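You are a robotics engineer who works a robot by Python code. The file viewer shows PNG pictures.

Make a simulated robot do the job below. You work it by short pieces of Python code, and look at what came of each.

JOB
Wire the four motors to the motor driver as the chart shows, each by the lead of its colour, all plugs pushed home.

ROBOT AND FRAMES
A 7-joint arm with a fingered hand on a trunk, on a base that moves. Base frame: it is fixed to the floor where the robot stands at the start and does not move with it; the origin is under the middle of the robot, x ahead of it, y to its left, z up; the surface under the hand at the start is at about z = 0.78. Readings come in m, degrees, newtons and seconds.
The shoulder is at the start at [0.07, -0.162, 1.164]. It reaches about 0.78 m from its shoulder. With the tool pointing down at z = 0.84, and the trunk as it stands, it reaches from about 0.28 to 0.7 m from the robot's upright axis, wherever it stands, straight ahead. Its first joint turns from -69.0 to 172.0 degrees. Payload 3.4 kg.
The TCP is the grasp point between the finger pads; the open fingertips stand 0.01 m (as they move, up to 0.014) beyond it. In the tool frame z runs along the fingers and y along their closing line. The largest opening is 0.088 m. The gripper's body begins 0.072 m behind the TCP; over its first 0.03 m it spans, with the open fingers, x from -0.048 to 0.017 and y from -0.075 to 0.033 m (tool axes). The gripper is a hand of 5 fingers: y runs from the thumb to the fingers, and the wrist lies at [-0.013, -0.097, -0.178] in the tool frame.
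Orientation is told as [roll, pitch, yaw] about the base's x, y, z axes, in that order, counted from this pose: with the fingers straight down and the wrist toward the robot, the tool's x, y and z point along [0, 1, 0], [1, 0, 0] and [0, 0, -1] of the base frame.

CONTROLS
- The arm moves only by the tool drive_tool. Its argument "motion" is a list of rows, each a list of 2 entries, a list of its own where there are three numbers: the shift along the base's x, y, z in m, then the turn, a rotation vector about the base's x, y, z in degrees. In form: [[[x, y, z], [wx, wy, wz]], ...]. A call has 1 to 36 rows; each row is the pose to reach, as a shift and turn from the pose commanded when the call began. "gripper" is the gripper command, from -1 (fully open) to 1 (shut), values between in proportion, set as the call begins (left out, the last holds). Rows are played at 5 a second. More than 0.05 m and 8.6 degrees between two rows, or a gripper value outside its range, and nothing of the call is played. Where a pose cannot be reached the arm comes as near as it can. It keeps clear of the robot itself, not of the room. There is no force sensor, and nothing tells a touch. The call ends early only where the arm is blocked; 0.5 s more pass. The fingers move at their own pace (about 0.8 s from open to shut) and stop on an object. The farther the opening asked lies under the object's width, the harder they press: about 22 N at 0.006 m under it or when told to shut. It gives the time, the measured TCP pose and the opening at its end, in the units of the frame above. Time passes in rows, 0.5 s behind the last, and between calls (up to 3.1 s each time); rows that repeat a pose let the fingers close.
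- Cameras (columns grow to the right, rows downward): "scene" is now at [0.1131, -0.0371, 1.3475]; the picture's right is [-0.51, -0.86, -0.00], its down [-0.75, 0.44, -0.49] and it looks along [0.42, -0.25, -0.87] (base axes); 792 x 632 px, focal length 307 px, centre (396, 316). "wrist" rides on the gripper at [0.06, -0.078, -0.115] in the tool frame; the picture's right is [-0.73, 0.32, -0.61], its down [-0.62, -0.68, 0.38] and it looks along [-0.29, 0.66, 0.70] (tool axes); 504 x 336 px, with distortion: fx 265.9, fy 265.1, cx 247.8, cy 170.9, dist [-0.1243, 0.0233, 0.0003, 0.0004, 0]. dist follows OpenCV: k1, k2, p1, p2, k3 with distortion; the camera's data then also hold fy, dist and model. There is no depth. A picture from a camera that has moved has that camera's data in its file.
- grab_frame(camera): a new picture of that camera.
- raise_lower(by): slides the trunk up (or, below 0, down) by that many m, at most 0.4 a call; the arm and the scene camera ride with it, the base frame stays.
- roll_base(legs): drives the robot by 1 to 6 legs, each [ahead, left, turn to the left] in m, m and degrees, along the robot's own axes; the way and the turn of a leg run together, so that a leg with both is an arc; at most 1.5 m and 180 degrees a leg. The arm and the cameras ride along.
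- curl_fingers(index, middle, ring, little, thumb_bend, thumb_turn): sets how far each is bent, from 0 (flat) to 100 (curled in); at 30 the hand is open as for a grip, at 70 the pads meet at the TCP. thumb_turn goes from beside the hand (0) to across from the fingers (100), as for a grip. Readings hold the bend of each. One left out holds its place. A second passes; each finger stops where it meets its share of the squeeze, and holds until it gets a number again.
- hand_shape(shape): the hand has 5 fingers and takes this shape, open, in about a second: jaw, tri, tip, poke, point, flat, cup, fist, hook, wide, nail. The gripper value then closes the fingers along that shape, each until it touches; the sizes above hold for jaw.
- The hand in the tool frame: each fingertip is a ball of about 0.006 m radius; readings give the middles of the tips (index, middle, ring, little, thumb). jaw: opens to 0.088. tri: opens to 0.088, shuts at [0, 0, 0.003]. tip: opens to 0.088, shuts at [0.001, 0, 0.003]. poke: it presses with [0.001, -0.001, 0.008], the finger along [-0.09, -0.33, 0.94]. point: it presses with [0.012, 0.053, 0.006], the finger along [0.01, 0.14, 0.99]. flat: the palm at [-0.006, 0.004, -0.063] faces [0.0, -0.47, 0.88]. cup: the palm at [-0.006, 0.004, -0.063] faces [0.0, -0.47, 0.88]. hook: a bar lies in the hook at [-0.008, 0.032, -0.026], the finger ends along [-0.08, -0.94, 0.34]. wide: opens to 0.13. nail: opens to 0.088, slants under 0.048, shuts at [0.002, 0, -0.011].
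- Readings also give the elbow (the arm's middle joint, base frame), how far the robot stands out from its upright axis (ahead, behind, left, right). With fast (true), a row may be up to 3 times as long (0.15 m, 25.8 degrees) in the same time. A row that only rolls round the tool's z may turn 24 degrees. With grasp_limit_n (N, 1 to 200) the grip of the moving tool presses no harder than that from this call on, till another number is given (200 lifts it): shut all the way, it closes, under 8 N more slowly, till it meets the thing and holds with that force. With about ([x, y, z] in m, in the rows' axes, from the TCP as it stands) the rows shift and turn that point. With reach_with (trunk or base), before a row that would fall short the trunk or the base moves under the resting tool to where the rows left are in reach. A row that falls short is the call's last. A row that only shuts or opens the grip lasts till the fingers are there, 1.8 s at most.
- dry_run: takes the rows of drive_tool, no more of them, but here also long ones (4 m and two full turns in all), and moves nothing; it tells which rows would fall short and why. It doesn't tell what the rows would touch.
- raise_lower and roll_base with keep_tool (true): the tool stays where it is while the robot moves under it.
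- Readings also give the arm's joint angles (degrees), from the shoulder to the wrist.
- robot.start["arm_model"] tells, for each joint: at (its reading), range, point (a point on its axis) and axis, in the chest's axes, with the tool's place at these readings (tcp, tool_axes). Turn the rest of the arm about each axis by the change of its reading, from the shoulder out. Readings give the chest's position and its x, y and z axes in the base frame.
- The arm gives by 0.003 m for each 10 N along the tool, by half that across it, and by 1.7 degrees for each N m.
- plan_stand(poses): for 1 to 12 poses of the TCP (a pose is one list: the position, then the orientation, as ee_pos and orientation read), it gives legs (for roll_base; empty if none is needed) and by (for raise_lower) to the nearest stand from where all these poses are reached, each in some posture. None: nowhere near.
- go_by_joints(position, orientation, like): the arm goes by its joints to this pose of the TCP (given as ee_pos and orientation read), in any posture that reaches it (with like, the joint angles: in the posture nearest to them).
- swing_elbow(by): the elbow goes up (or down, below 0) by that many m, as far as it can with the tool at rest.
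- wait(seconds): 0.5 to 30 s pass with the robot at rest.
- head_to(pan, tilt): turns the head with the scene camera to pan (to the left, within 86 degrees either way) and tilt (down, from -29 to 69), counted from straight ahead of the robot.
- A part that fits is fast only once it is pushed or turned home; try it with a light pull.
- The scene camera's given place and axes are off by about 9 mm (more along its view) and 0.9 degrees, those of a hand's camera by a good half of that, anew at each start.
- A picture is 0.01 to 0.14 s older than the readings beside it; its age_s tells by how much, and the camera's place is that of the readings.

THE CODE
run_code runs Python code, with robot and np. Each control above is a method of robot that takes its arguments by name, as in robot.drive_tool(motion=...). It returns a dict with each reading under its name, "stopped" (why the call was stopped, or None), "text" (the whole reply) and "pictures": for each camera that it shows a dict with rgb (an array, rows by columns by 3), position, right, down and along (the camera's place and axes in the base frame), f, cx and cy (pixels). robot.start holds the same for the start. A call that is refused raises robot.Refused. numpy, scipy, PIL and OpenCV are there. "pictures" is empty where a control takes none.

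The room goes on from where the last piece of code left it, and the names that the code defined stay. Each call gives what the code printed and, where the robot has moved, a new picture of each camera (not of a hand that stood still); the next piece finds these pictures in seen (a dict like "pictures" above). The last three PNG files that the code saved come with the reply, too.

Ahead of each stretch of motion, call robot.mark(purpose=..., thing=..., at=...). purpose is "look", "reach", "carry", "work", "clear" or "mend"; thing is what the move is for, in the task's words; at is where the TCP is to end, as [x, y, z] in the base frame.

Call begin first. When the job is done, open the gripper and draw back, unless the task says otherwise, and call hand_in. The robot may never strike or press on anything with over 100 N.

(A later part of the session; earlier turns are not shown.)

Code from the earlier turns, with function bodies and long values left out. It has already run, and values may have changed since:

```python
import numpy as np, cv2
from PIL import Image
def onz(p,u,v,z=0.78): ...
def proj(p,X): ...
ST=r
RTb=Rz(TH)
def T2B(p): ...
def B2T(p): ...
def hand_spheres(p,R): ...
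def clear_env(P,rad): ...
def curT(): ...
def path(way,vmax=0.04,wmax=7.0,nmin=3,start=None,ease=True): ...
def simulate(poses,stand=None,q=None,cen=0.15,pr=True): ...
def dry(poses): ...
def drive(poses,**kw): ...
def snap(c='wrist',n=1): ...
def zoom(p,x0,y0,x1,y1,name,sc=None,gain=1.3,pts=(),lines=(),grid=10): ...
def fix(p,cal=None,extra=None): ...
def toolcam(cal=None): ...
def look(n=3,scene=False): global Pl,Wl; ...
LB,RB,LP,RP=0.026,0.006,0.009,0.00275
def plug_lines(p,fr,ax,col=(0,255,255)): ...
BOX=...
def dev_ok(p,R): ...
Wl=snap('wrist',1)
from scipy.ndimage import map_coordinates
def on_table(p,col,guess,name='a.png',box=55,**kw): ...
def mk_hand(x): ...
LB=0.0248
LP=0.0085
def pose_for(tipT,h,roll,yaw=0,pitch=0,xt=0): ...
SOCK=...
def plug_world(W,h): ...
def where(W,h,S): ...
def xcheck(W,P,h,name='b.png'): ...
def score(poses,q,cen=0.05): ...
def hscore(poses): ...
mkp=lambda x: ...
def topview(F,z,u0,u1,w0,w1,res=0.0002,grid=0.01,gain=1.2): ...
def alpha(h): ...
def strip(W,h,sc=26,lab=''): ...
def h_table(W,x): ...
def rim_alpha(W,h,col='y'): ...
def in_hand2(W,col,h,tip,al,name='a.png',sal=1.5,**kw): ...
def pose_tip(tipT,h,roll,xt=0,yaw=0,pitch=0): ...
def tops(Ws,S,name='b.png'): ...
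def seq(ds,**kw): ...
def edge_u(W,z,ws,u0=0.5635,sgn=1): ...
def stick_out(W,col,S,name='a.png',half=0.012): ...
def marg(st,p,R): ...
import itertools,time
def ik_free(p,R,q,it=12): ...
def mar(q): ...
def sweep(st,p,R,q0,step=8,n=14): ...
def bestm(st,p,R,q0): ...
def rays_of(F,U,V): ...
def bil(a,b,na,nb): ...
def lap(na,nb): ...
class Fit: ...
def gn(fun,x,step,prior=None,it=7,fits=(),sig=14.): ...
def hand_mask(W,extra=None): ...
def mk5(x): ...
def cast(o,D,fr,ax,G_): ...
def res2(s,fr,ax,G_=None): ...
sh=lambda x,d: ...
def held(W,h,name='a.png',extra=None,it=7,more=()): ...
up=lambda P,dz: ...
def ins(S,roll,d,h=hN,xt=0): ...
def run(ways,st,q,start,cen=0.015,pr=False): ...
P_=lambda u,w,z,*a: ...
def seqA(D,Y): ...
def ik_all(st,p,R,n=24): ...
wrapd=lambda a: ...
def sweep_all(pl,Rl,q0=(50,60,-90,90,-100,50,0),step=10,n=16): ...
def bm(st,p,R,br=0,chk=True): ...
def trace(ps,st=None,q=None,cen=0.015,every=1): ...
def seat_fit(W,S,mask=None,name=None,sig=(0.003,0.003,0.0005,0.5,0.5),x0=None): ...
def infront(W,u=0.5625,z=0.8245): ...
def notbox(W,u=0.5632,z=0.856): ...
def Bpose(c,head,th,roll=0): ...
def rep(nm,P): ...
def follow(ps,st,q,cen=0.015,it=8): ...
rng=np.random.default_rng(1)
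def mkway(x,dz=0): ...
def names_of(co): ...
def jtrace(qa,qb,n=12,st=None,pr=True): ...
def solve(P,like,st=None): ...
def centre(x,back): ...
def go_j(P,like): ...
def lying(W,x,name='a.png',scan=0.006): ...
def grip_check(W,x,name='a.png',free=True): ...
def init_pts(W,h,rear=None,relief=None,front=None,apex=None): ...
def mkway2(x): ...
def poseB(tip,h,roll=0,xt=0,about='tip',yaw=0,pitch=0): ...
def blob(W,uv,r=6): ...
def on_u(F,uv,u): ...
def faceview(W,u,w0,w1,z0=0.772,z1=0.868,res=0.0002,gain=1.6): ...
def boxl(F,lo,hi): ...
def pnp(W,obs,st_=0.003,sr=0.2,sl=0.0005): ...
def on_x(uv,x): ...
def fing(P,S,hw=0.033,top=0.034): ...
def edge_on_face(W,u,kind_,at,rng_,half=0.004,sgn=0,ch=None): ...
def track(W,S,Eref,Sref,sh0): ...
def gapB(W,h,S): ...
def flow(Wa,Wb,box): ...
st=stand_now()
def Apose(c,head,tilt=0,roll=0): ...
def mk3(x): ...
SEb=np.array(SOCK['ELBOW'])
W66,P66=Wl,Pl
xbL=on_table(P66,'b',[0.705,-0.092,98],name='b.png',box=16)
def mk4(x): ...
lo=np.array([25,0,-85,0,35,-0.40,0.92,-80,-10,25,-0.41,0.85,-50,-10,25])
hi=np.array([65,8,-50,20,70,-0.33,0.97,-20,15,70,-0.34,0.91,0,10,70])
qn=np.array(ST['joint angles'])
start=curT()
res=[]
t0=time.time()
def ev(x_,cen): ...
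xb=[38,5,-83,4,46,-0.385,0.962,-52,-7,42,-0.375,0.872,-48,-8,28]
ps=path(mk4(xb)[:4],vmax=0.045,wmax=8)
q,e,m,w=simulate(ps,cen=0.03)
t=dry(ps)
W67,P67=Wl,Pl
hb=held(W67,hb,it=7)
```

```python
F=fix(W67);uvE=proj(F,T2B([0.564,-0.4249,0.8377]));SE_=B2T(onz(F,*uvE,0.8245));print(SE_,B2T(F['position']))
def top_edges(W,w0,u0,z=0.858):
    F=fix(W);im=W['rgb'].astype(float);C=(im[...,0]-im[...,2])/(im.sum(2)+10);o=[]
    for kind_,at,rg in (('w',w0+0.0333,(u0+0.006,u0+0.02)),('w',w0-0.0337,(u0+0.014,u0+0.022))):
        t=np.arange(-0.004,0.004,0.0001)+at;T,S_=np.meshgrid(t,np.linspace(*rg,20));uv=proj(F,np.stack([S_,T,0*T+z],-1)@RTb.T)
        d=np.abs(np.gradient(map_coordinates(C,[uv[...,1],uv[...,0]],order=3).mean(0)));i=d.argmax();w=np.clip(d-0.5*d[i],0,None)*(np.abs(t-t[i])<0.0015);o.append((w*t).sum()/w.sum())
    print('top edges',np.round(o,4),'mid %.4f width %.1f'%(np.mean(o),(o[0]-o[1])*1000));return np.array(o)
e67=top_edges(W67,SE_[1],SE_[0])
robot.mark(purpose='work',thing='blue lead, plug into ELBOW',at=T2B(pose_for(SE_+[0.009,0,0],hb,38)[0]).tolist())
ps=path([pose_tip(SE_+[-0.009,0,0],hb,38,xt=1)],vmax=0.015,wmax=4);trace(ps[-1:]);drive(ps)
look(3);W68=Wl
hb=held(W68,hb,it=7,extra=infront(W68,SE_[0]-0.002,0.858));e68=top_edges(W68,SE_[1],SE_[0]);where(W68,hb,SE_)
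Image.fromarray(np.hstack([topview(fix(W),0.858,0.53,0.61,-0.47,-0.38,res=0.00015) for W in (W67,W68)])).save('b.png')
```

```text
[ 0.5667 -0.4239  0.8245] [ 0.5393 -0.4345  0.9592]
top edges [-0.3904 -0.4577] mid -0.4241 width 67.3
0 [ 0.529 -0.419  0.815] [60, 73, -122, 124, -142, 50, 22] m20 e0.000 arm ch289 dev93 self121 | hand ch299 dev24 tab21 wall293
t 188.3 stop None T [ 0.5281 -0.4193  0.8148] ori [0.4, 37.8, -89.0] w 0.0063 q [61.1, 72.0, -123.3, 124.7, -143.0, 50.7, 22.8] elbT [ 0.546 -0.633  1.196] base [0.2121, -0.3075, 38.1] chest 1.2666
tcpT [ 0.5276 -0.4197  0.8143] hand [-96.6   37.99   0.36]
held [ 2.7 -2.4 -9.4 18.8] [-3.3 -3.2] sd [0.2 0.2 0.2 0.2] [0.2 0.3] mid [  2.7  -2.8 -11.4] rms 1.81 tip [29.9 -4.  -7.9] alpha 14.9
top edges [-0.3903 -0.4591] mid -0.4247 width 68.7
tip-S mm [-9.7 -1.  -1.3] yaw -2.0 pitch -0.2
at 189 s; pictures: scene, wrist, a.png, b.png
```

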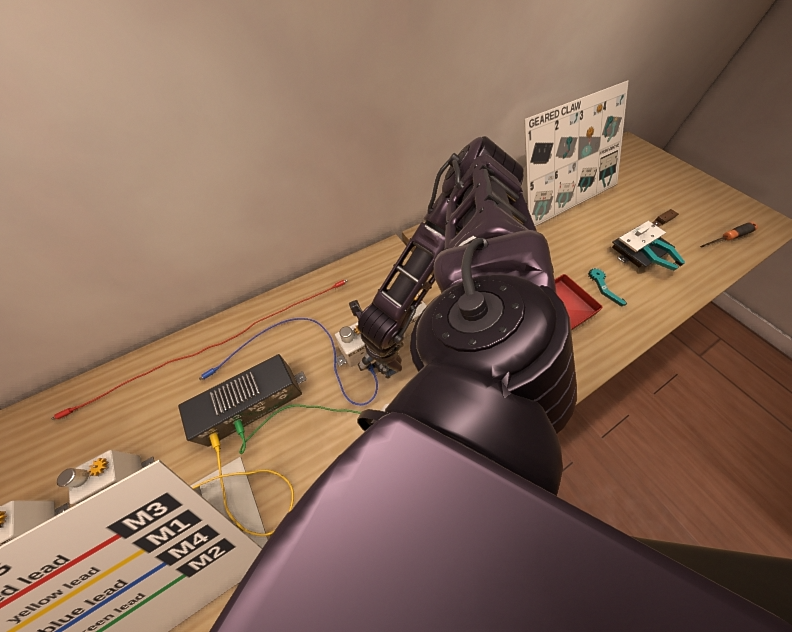

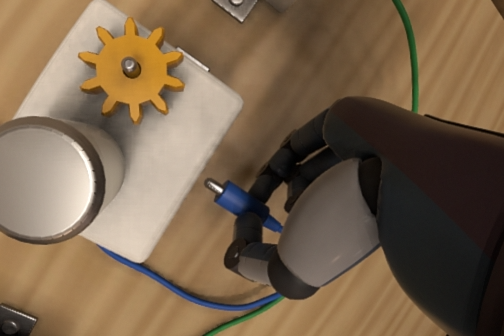

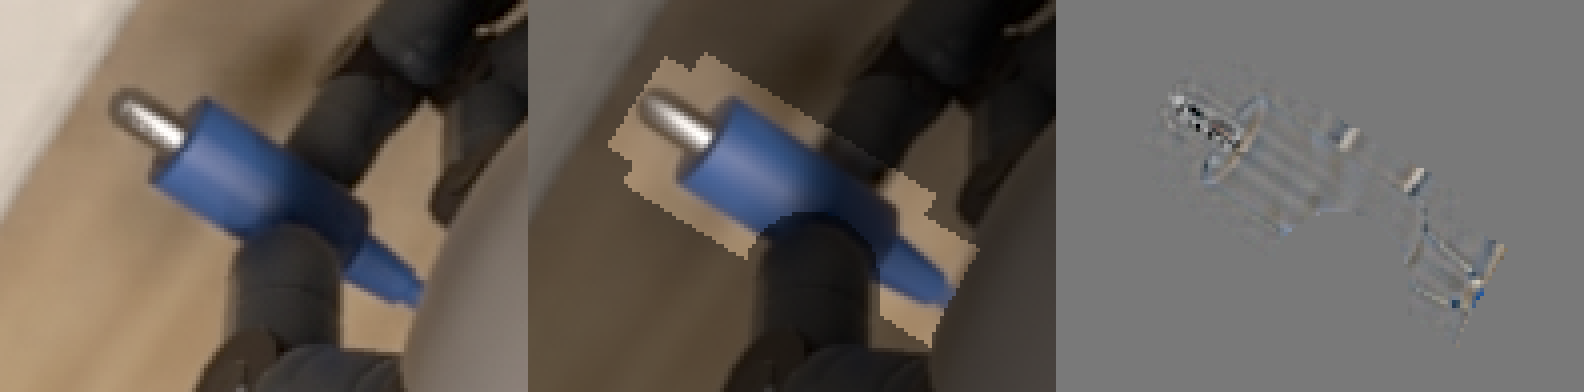

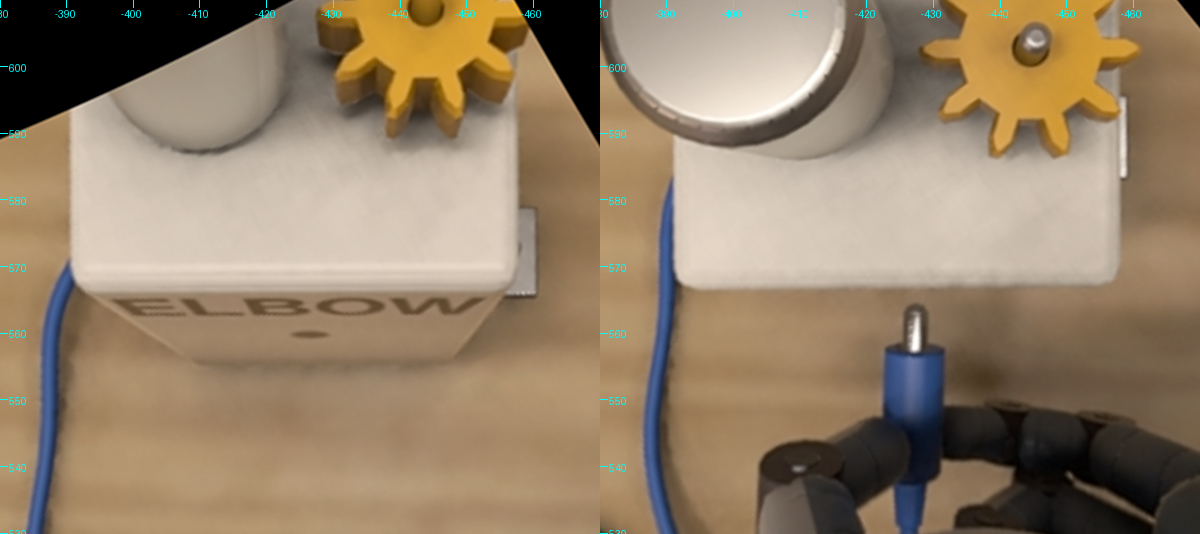

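```python
Sx=np.array([0.567,-0.4241,0.8243])
drive([pose_tip(Sx+[d,0,0],hb,38,xt=0.5) for d in (-0.005,-0.0015,0.002,0.005)]);print(ST['fingertips'][0],ST['fingertips'][4])
look(2);W69=Wl
h_=held(W69,hb,it=6,extra=infront(W69,Sx[0]-0.0015,0.858));where(W69,h_,Sx)
zoom(W69,180,140,310,270,'b.png',gain=1.8,lines=plug_lines(toolcam(),*mk_hand(hb)))
```

```text
t 194.0 stop None T [ 0.5406 -0.4191  0.814 ] ori [1.0, 37.8, -86.8] w 0.0059 q [62.6, 72.1, -123.2, 122.7, -140.4, 49.8, 18.1] elbT [ 0.545 -0.634  1.198] base [0.212, -0.3075, 38.1] chest 1.2667
[0.0027, 0.007, -0.0097] [0.0007, -0.0113, -0.0116]
tcpT [ 0.54   -0.4195  0.8142] hand [-94.62  37.87   0.86]
held [ 1.7 -2.4 -9.6 18.8] [-7.1  0.7] sd [0.2 0.3 0.5 0.4] [0.5 0.8] mid [  1.7  -2.1 -10.6] rms 1.58 tip [ 28.8  -5.8 -10. ] alpha 21.0
tip-S mm [1.4 0.7 1.8] yaw 0.6 pitch 5.8
at 195 s; pictures: scene, wrist, a.png, b.png
```

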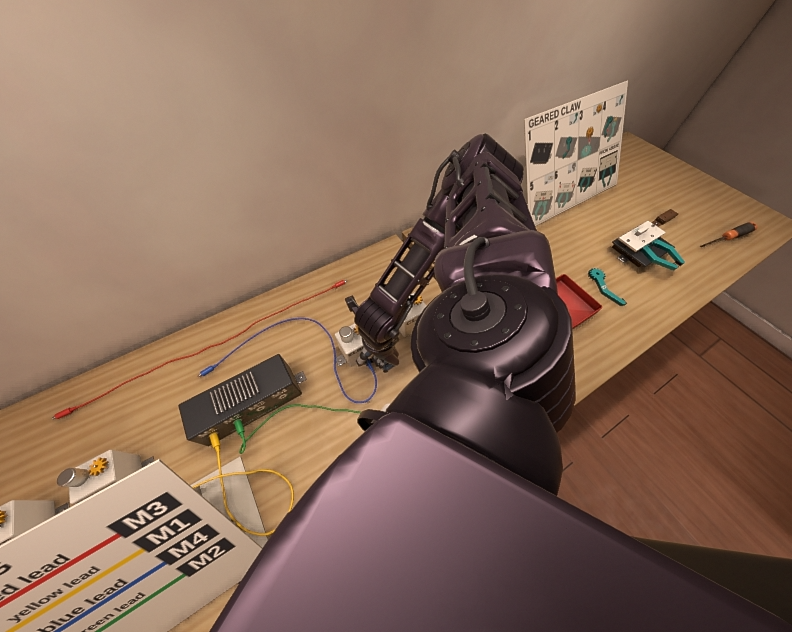

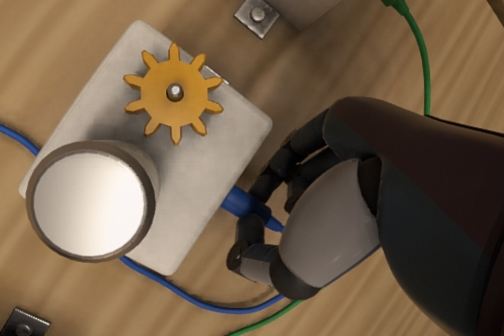

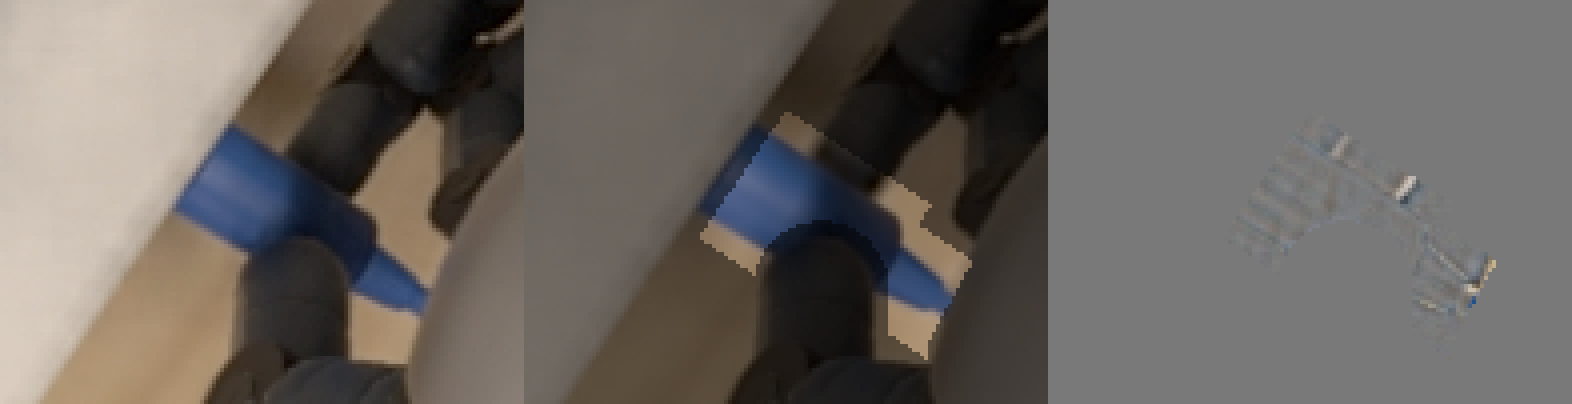

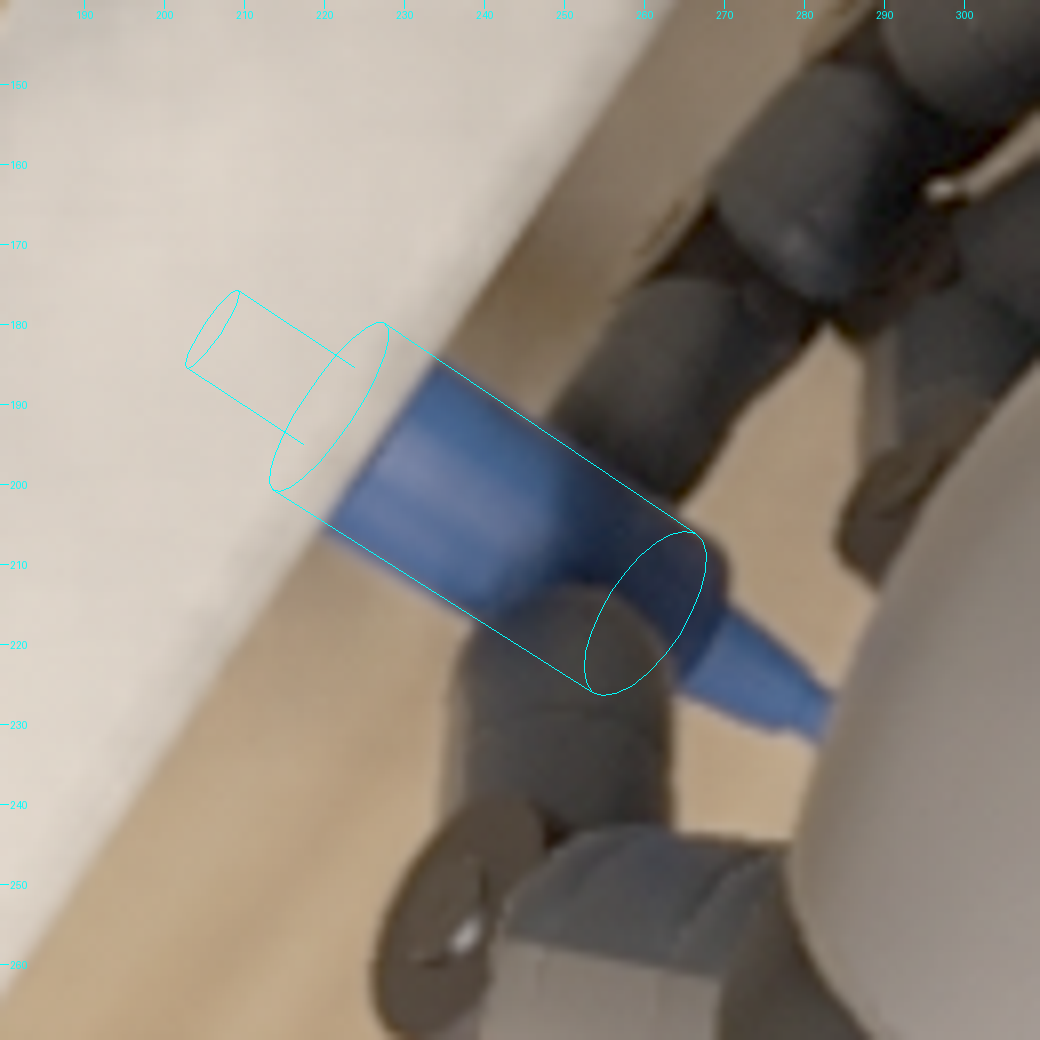

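```python
P69=snap('scene',4);F=fix(P69);fr,ax=plug_world(W69,h_);c=proj(F,fr)
zoom(P69,c[0]-28,c[1]-28,c[0]+28,c[1]+28,'a.png',gain=1.5,grid=5)
zoom(P69,c[0]-28,c[1]-28,c[0]+28,c[1]+28,'c.png',gain=1.5,grid=5,lines=plug_lines(F,fr,ax),pts=[(*proj(F,T2B(np.array(SOCK['ELBOW'])+[0,0.0005,0.0036])),(255,0,255))])
Image.fromarray(np.hstack([topview(fix(W),0.858,0.53,0.61,-0.47,-0.38,res=0.00015) for W in (W68,W69)])).save('b.png')
```

```text
at 199 s; pictures: a.png, c.png, b.png
```

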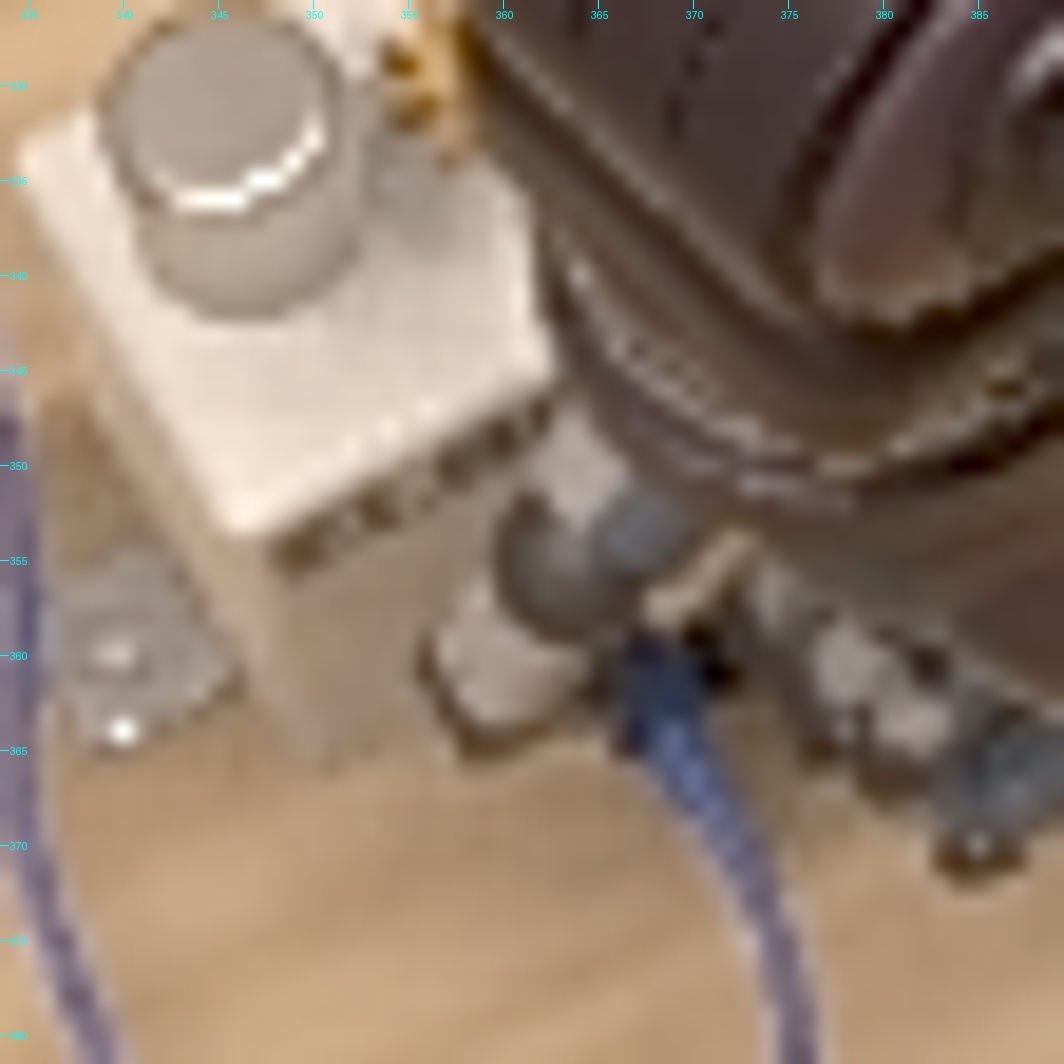

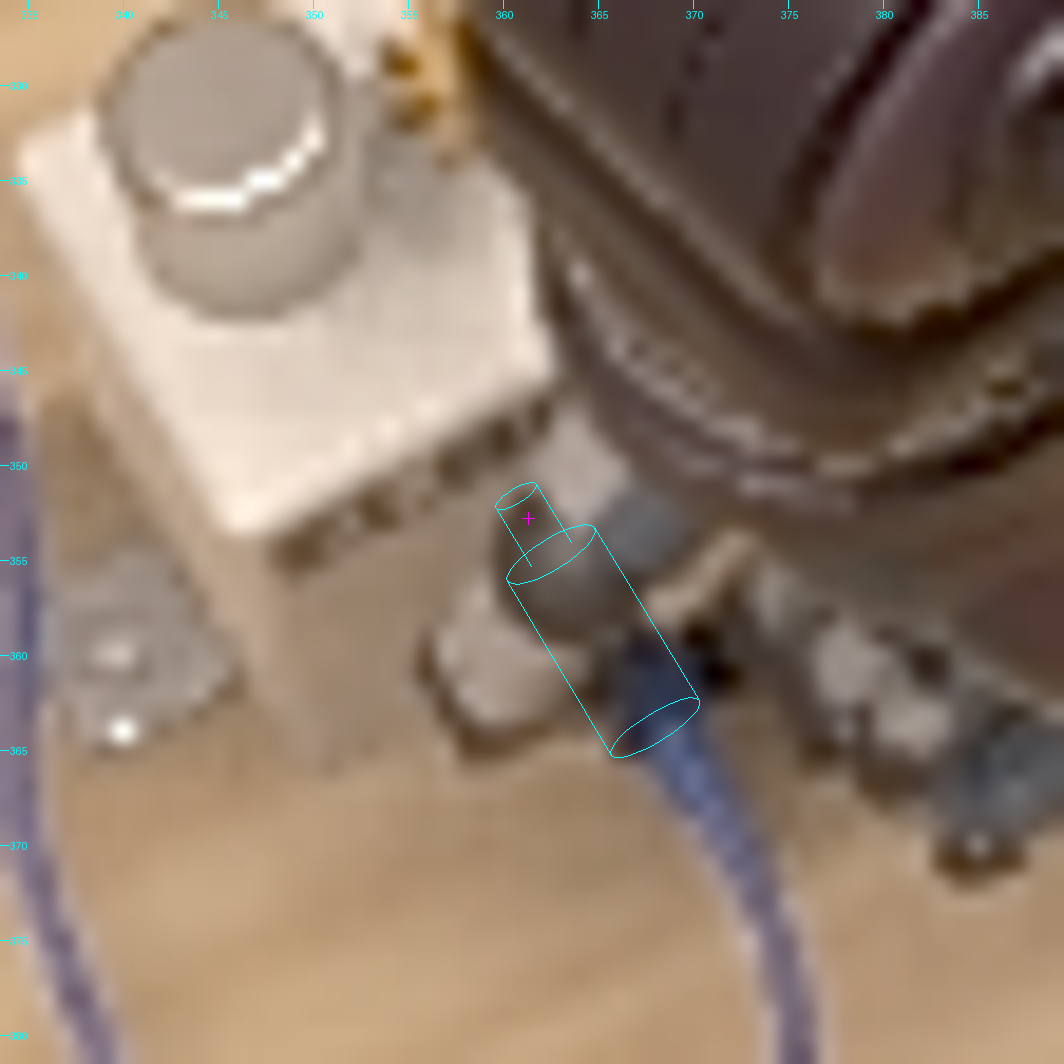

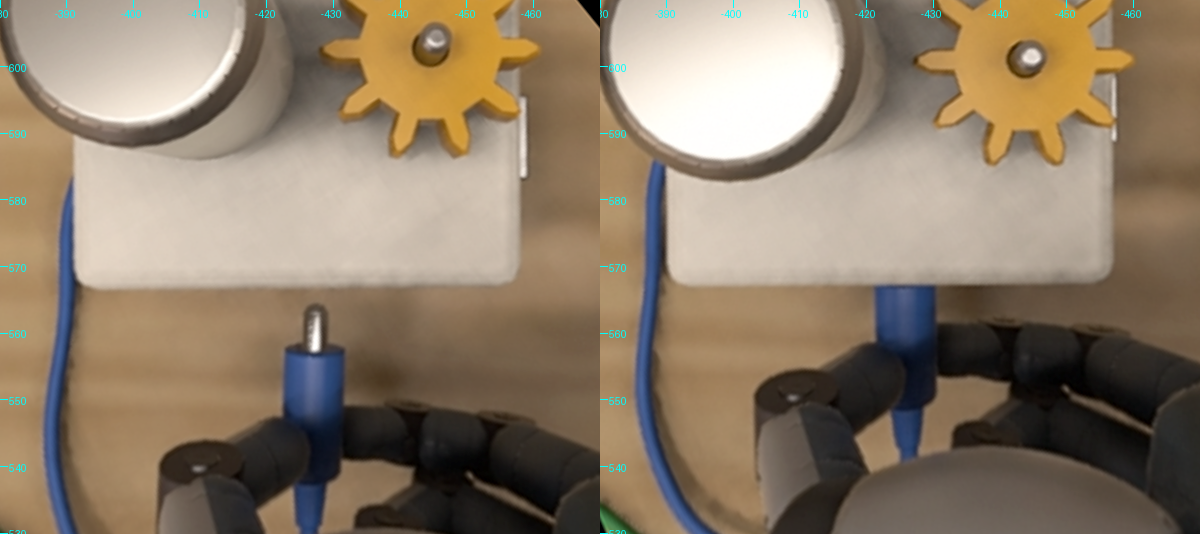

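```python
seq([(0,0.2,2.0),(2.5,0.2,2.2),(5.5,0.2,2.2),(8.5,0.2,2.2)],grasp_limit_n=12);print(ST['fingertips'][0],ST['fingertips'][4])
look(2);W70=Wl
def front_u(W,w,z=0.858,u0=0.567):
    F=fix(W);im=W['rgb'].astype(float);C=(im[...,0]-im[...,2])/(im.sum(2)+10);t=np.arange(-0.005,0.005,0.0001)+u0;T,S_=np.meshgrid(t,np.linspace(w[0],w[1],20));uv=proj(F,np.stack([T,S_,0*T+z],-1)@RTb.T)
    d=np.abs(np.gradient(map_coordinates(im.mean(2),[uv[...,1],uv[...,0]],order=3).mean(0)));i=d.argmax();w=np.clip(d-0.5*d[i],0,None)*(np.abs(t-t[i])<0.0015);return (w*t).sum()/w.sum()
fu=front_u(W70,(-0.415,-0.398));print('face u',fu,front_u(W69,(-0.415,-0.398)),front_u(W68,(-0.415,-0.398)))
h_=held(W70,h_,it=6,extra=infront(W70,fu-0.0015,0.858));where(W70,h_,np.r_[fu,Sx[1:]])
Image.fromarray(np.hstack([topview(fix(W),0.858,0.53,0.61,-0.47,-0.38,res=0.00015) for W in (W69,W70)])).save('b.png')
```

```text
t 203.5 stop None T [ 0.5451 -0.4173  0.8179] ori [0.9, 37.8, -86.9] w 0.0066 q [63.6, 72.3, -122.8, 122.1, -138.1, 49.7, 16.1] elbT [ 0.543 -0.633  1.202] base [0.212, -0.3075, 38.1] chest 1.2677
[0.0031, 0.0086, -0.01] [0.0007, -0.0113, -0.0116]
tcpT [ 0.5463 -0.419   0.8181] hand [-94.64  37.89   0.75]
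face u 0.5678561411947465 0.5673115352683764 0.5669119359310183
held [ 1.9 -2.1 -9.9 17.1] [ 0.2 -6.9] sd [0.2 0.4 0.5 0.4] [0.9 1.3] mid [  1.9  -1.3 -10.8] rms 2.35 tip [27.3 -2.  -6.8] alpha 10.9
tip-S mm [5.4 0.3 0.7] yaw -0.6 pitch -4.8
at 204 s; pictures: scene, wrist, a.png, b.png
```

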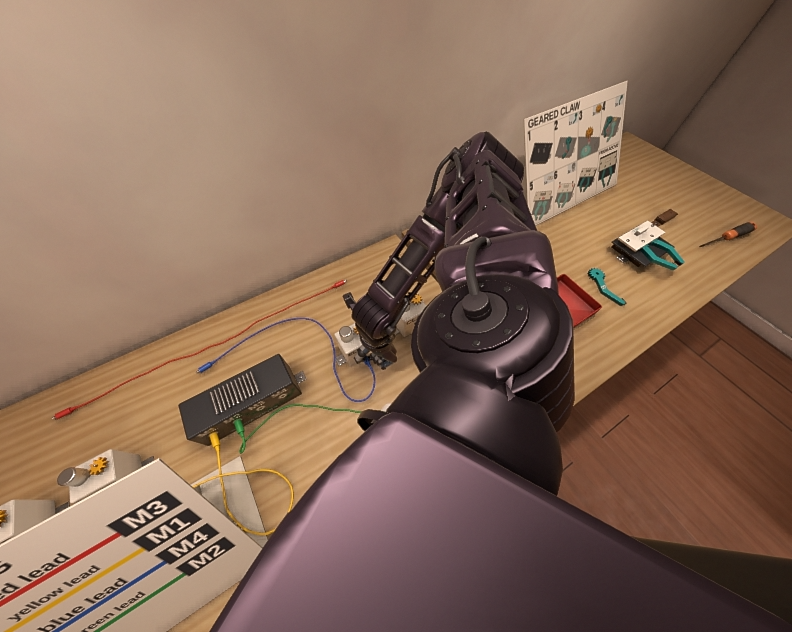

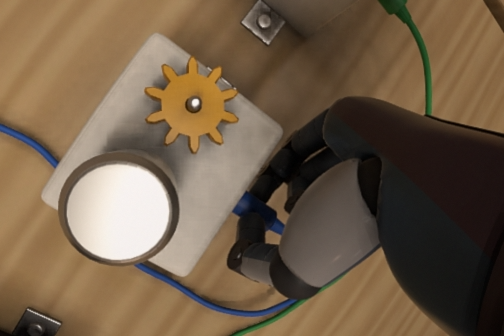

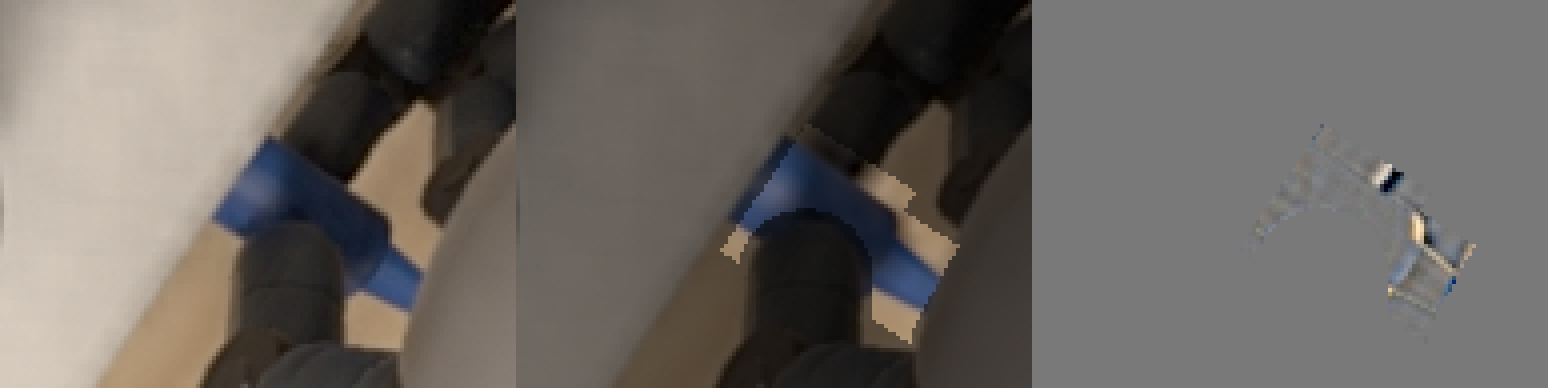

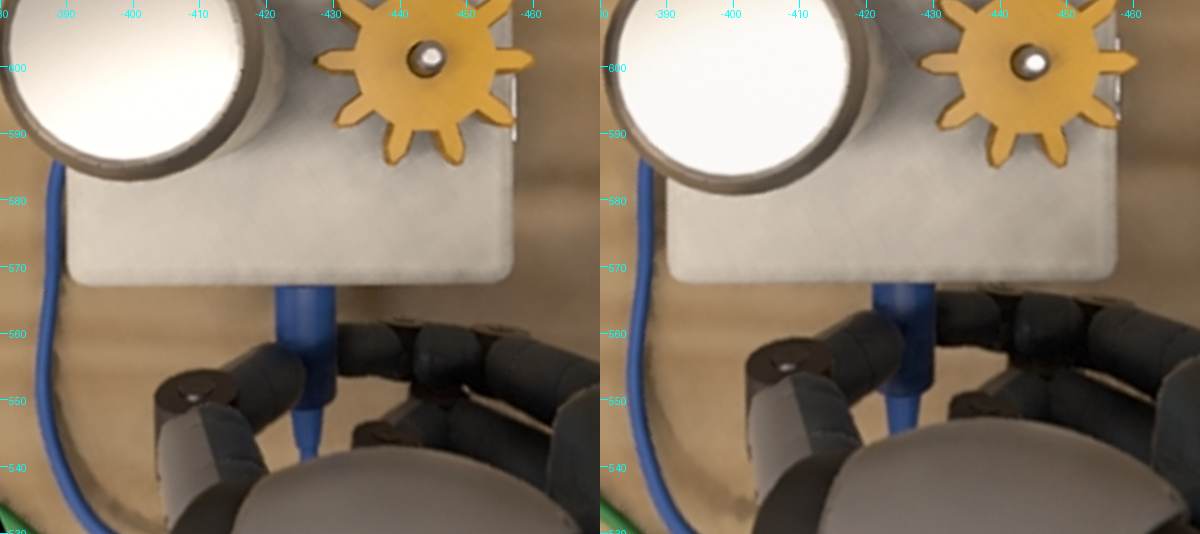

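```python
def held_ms(W,h,extra=None,ds=(0,),ps_=((0,0),),name='a.png'):
    ft=np.array(W['st']['fingertips']);mid=(ft[0]+ft[4])/2;tc=toolcam();h=np.array(h,float)
    f_=Fit(tc,W['rgb'],*mk_hand(h),mask=hand_mask(W,extra),cell=4,pad=6);out=[]
    pr=lambda x:np.r_[(x[0]-mid[0])/0.0002,(x[1]-mid[1]-0.0005)/0.001,(x[2]-mid[2]-0.0005)/0.001]
    for d in ds:
        for a,b in ps_:
            f_.w[:]=1;x,sd,rms=gn(lambda x:f_.res(*mk_hand(x)),h+[0,0,0,d,a,b],[3e-4,3e-4,3e-4,3e-4,1.3,1.3],prior=pr,it=7,fits=[f_])
            c=np.log1p((f_.r**2).sum(1)/108).sum()*108/196+(pr(x)**2).sum();out.append((c,x));print('  %.1f'%c,(x[:4]*1000).round(1),x[4:].round(1))
    x=min(out,key=lambda o:o[0])[1];f_.res(*mk_hand(x))
    if name:Image.fromarray(f_.pic(4)).save(name)
    return x
h70=held_ms(W70,h_,extra=infront(W70,fu-0.0015,0.858),ds=(-0.0015,),ps_=((0,0),(-3,5),(-6,10)));where(W70,h70,np.r_[fu,Sx[1:]])
zoom(W70,200,160,310,270,'b.png',gain=2.0,lines=plug_lines(toolcam(),*mk_hand(h70)))
```

```text
101.1 [ 1.9 -2.  -9.8 15.2] [-3.1 -2.5]
  101.8 [ 1.9 -2.  -9.9 15.2] [-3.7 -1.7]
  101.6 [ 1.9 -1.9 -9.7 15.1] [-3.5 -2. ]
tip-S mm [3.6 0.3 3. ] yaw -0.6 pitch 0.7
at 204 s; pictures: a.png, b.png
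```

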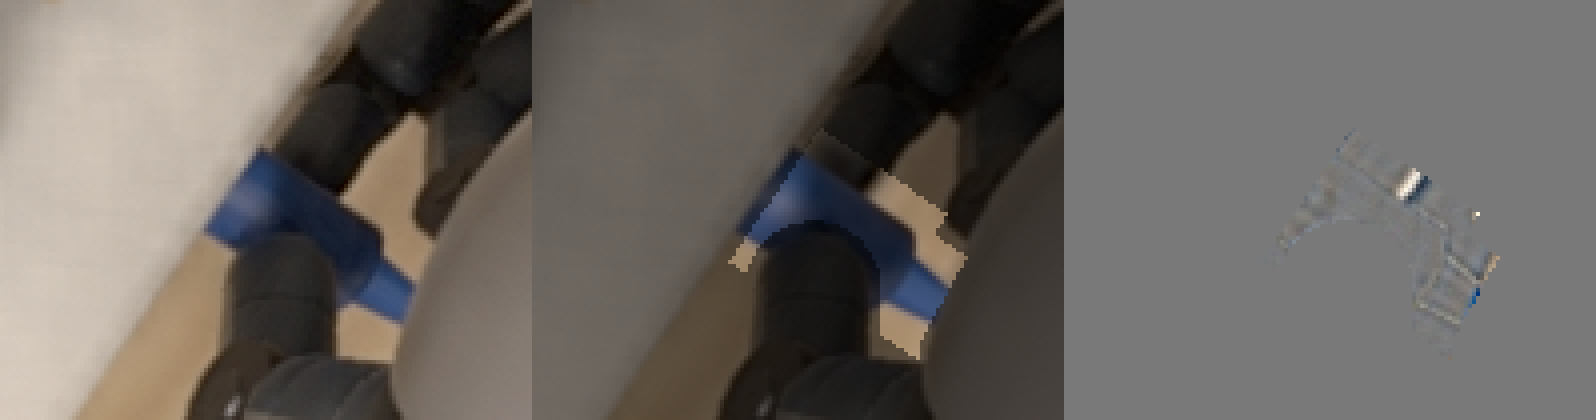

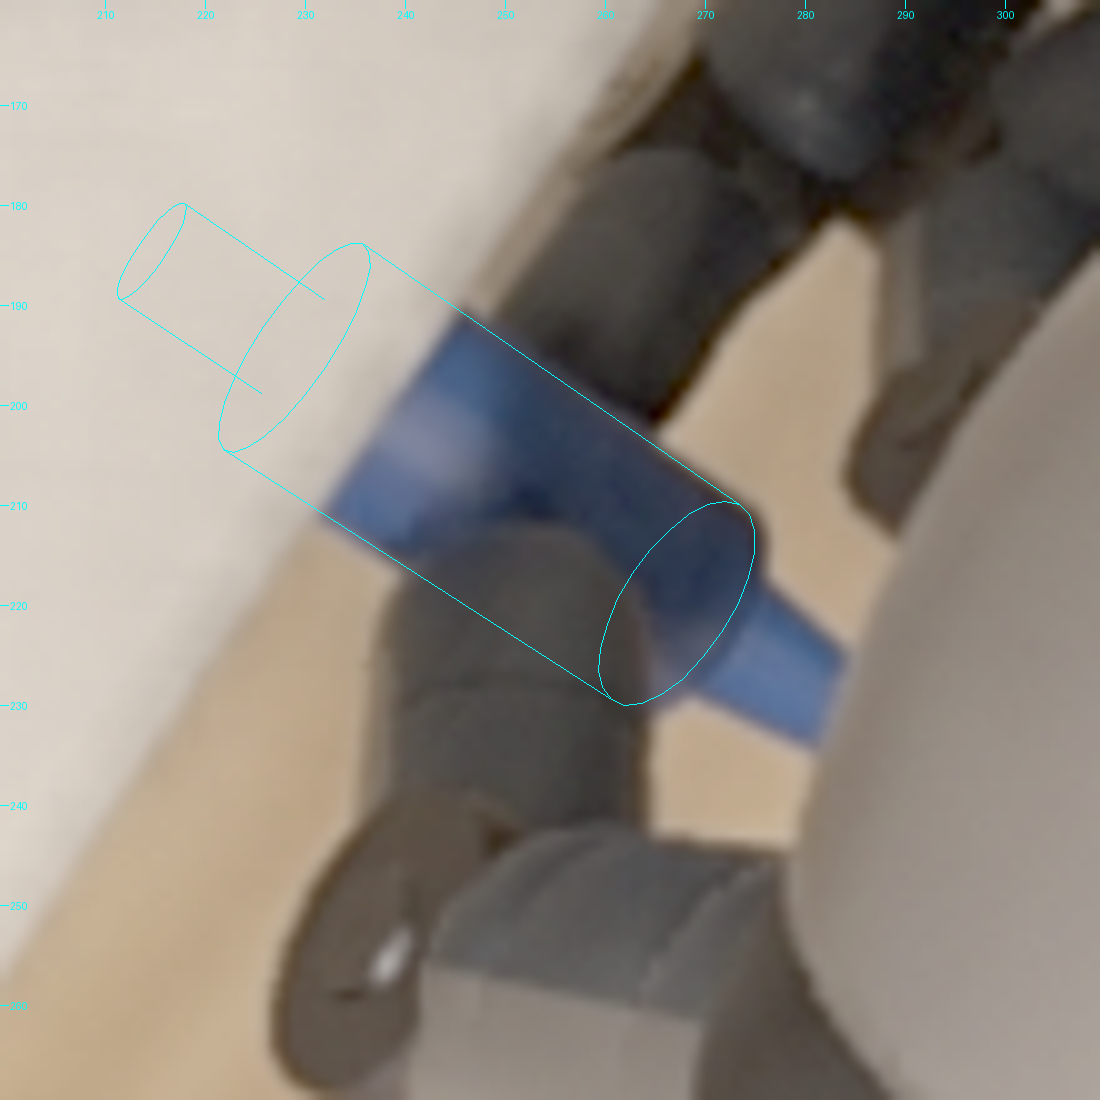

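```python
robot.mark(purpose='mend',thing='blue plug stuck at ELBOW',at=T2B(curT()[0]-[0.002,0,0]).tolist())
seq([(-3,0,0),(-6,0,0)]);print(ST['fingertips'][0],ST['fingertips'][4])
look(2);W71=Wl
fu=front_u(W71,(-0.415,-0.398));print('face u',fu)
h71=held_ms(W71,h70,extra=infront(W71,fu-0.0015,0.858),ds=(0,0.0015),ps_=((0,0),));where(W71,h71,np.r_[fu,Sx[1:]])
Image.fromarray(np.hstack([topview(fix(W),0.858,0.53,0.61,-0.47,-0.38,res=0.00015) for W in (W70,W71)])).save('b.png')
```

```text
t 205.3 stop None T [ 0.5449 -0.418   0.8181] ori [1.2, 37.8, -86.6] w 0.0066 q [63.1, 72.5, -122.6, 122.7, -139.3, 50.1, 17.1] elbT [ 0.544 -0.635  1.2  ] base [0.2122, -0.3075, 38.1] chest 1.2671
[0.0031, 0.0086, -0.01] [0.0019, -0.0123, -0.0125]
tcpT [ 0.5452 -0.4197  0.8175] hand [-94.61  37.82   0.89]
face u 0.5680587691746358
  115.7 [ 2.5 -2.1 -9.6 15.8] [-4.7  0.4]
  109.7 [ 2.5 -1.9 -9.4 15.9] [-1.9 -3.6]
tip-S mm [ 3.5 -0.4  1.5] yaw -0.9 pitch -0.8
at 206 s; pictures: scene, wrist, a.png, b.png
```

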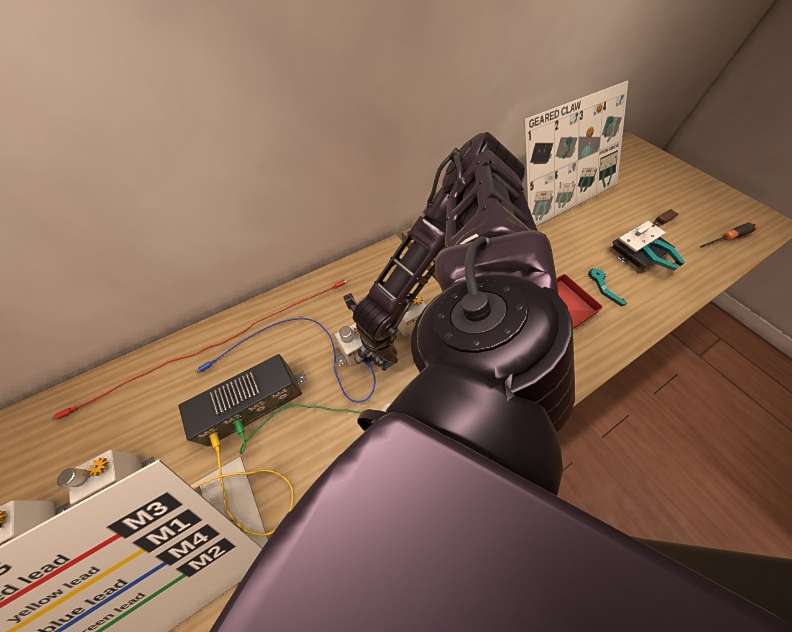

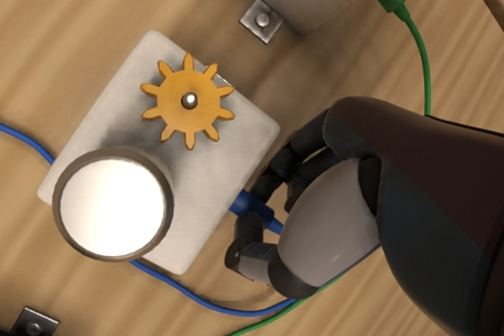

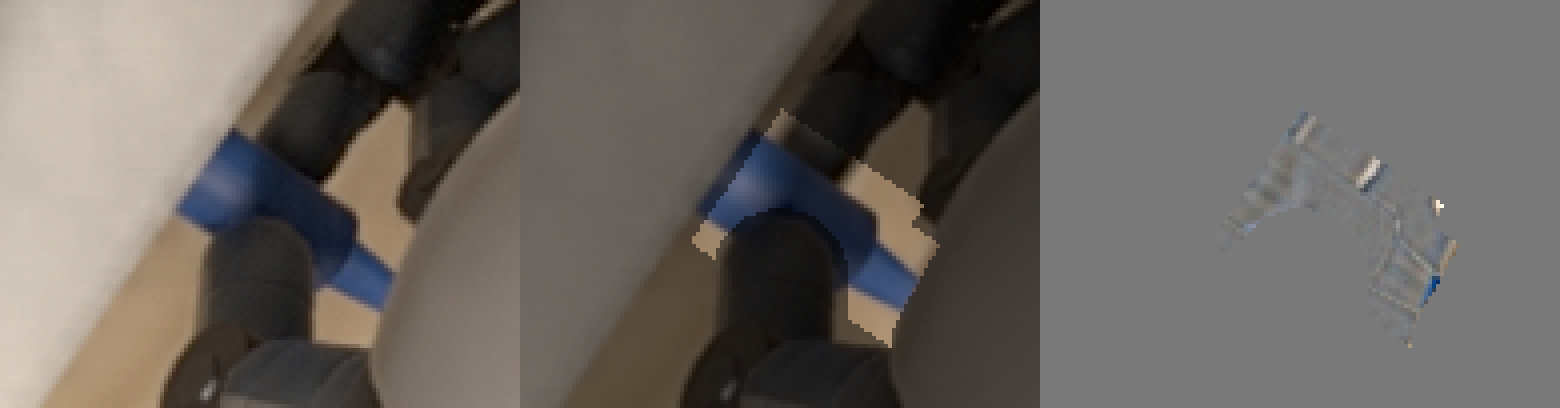

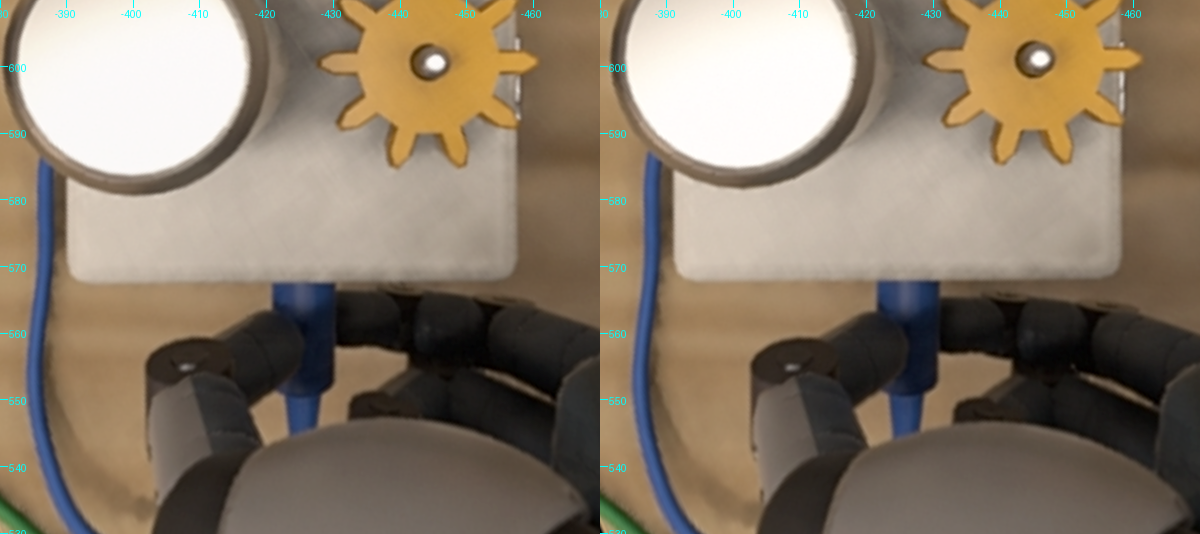

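```python
W=look(3,True)
Image.fromarray(W['rgb']).resize((1512,1008),Image.LANCZOS).save('a.png')
Image.fromarray(Pl['rgb']).resize((1584,1264),Image.LANCZOS).save('b.png')
print(h71,Sx,fu,LP,RP,RB,LB)
print(front_u(W,(-0.415,-0.398)))
h72=held_ms(W,h71,extra=infront(W,fu-0.0015,0.858),name='c.png')
where(W,h72,Sx)
print(ST['fingertips'],ST['gripper_width'])
```

```text
tcpT [ 0.545  -0.4199  0.8175] hand [-94.6   37.79   0.88]
[ 0.0025 -0.0019 -0.0094  0.0159 -1.9429 -3.5838] [ 0.567  -0.4241  0.8243] 0.5680587691746358 0.0085 0.00275 0.006 0.0248
0.5680177132903061
  110.7 [ 2.5 -2.2 -9.6 16.3] [-0.8 -5.2]
tip-S mm [ 4.8 -0.4  1. ] yaw -0.8 pitch -2.7
[[0.0031, 0.0086, -0.01], [-0.0079, -0.0019, -0.049], [-0.0214, -0.004, -0.0545], [-0.0307, -0.0048, -0.0594], [0.0019, -0.0123, -0.0125]] 0.0066
at 211 s; pictures: a.png, b.png, c.png
```

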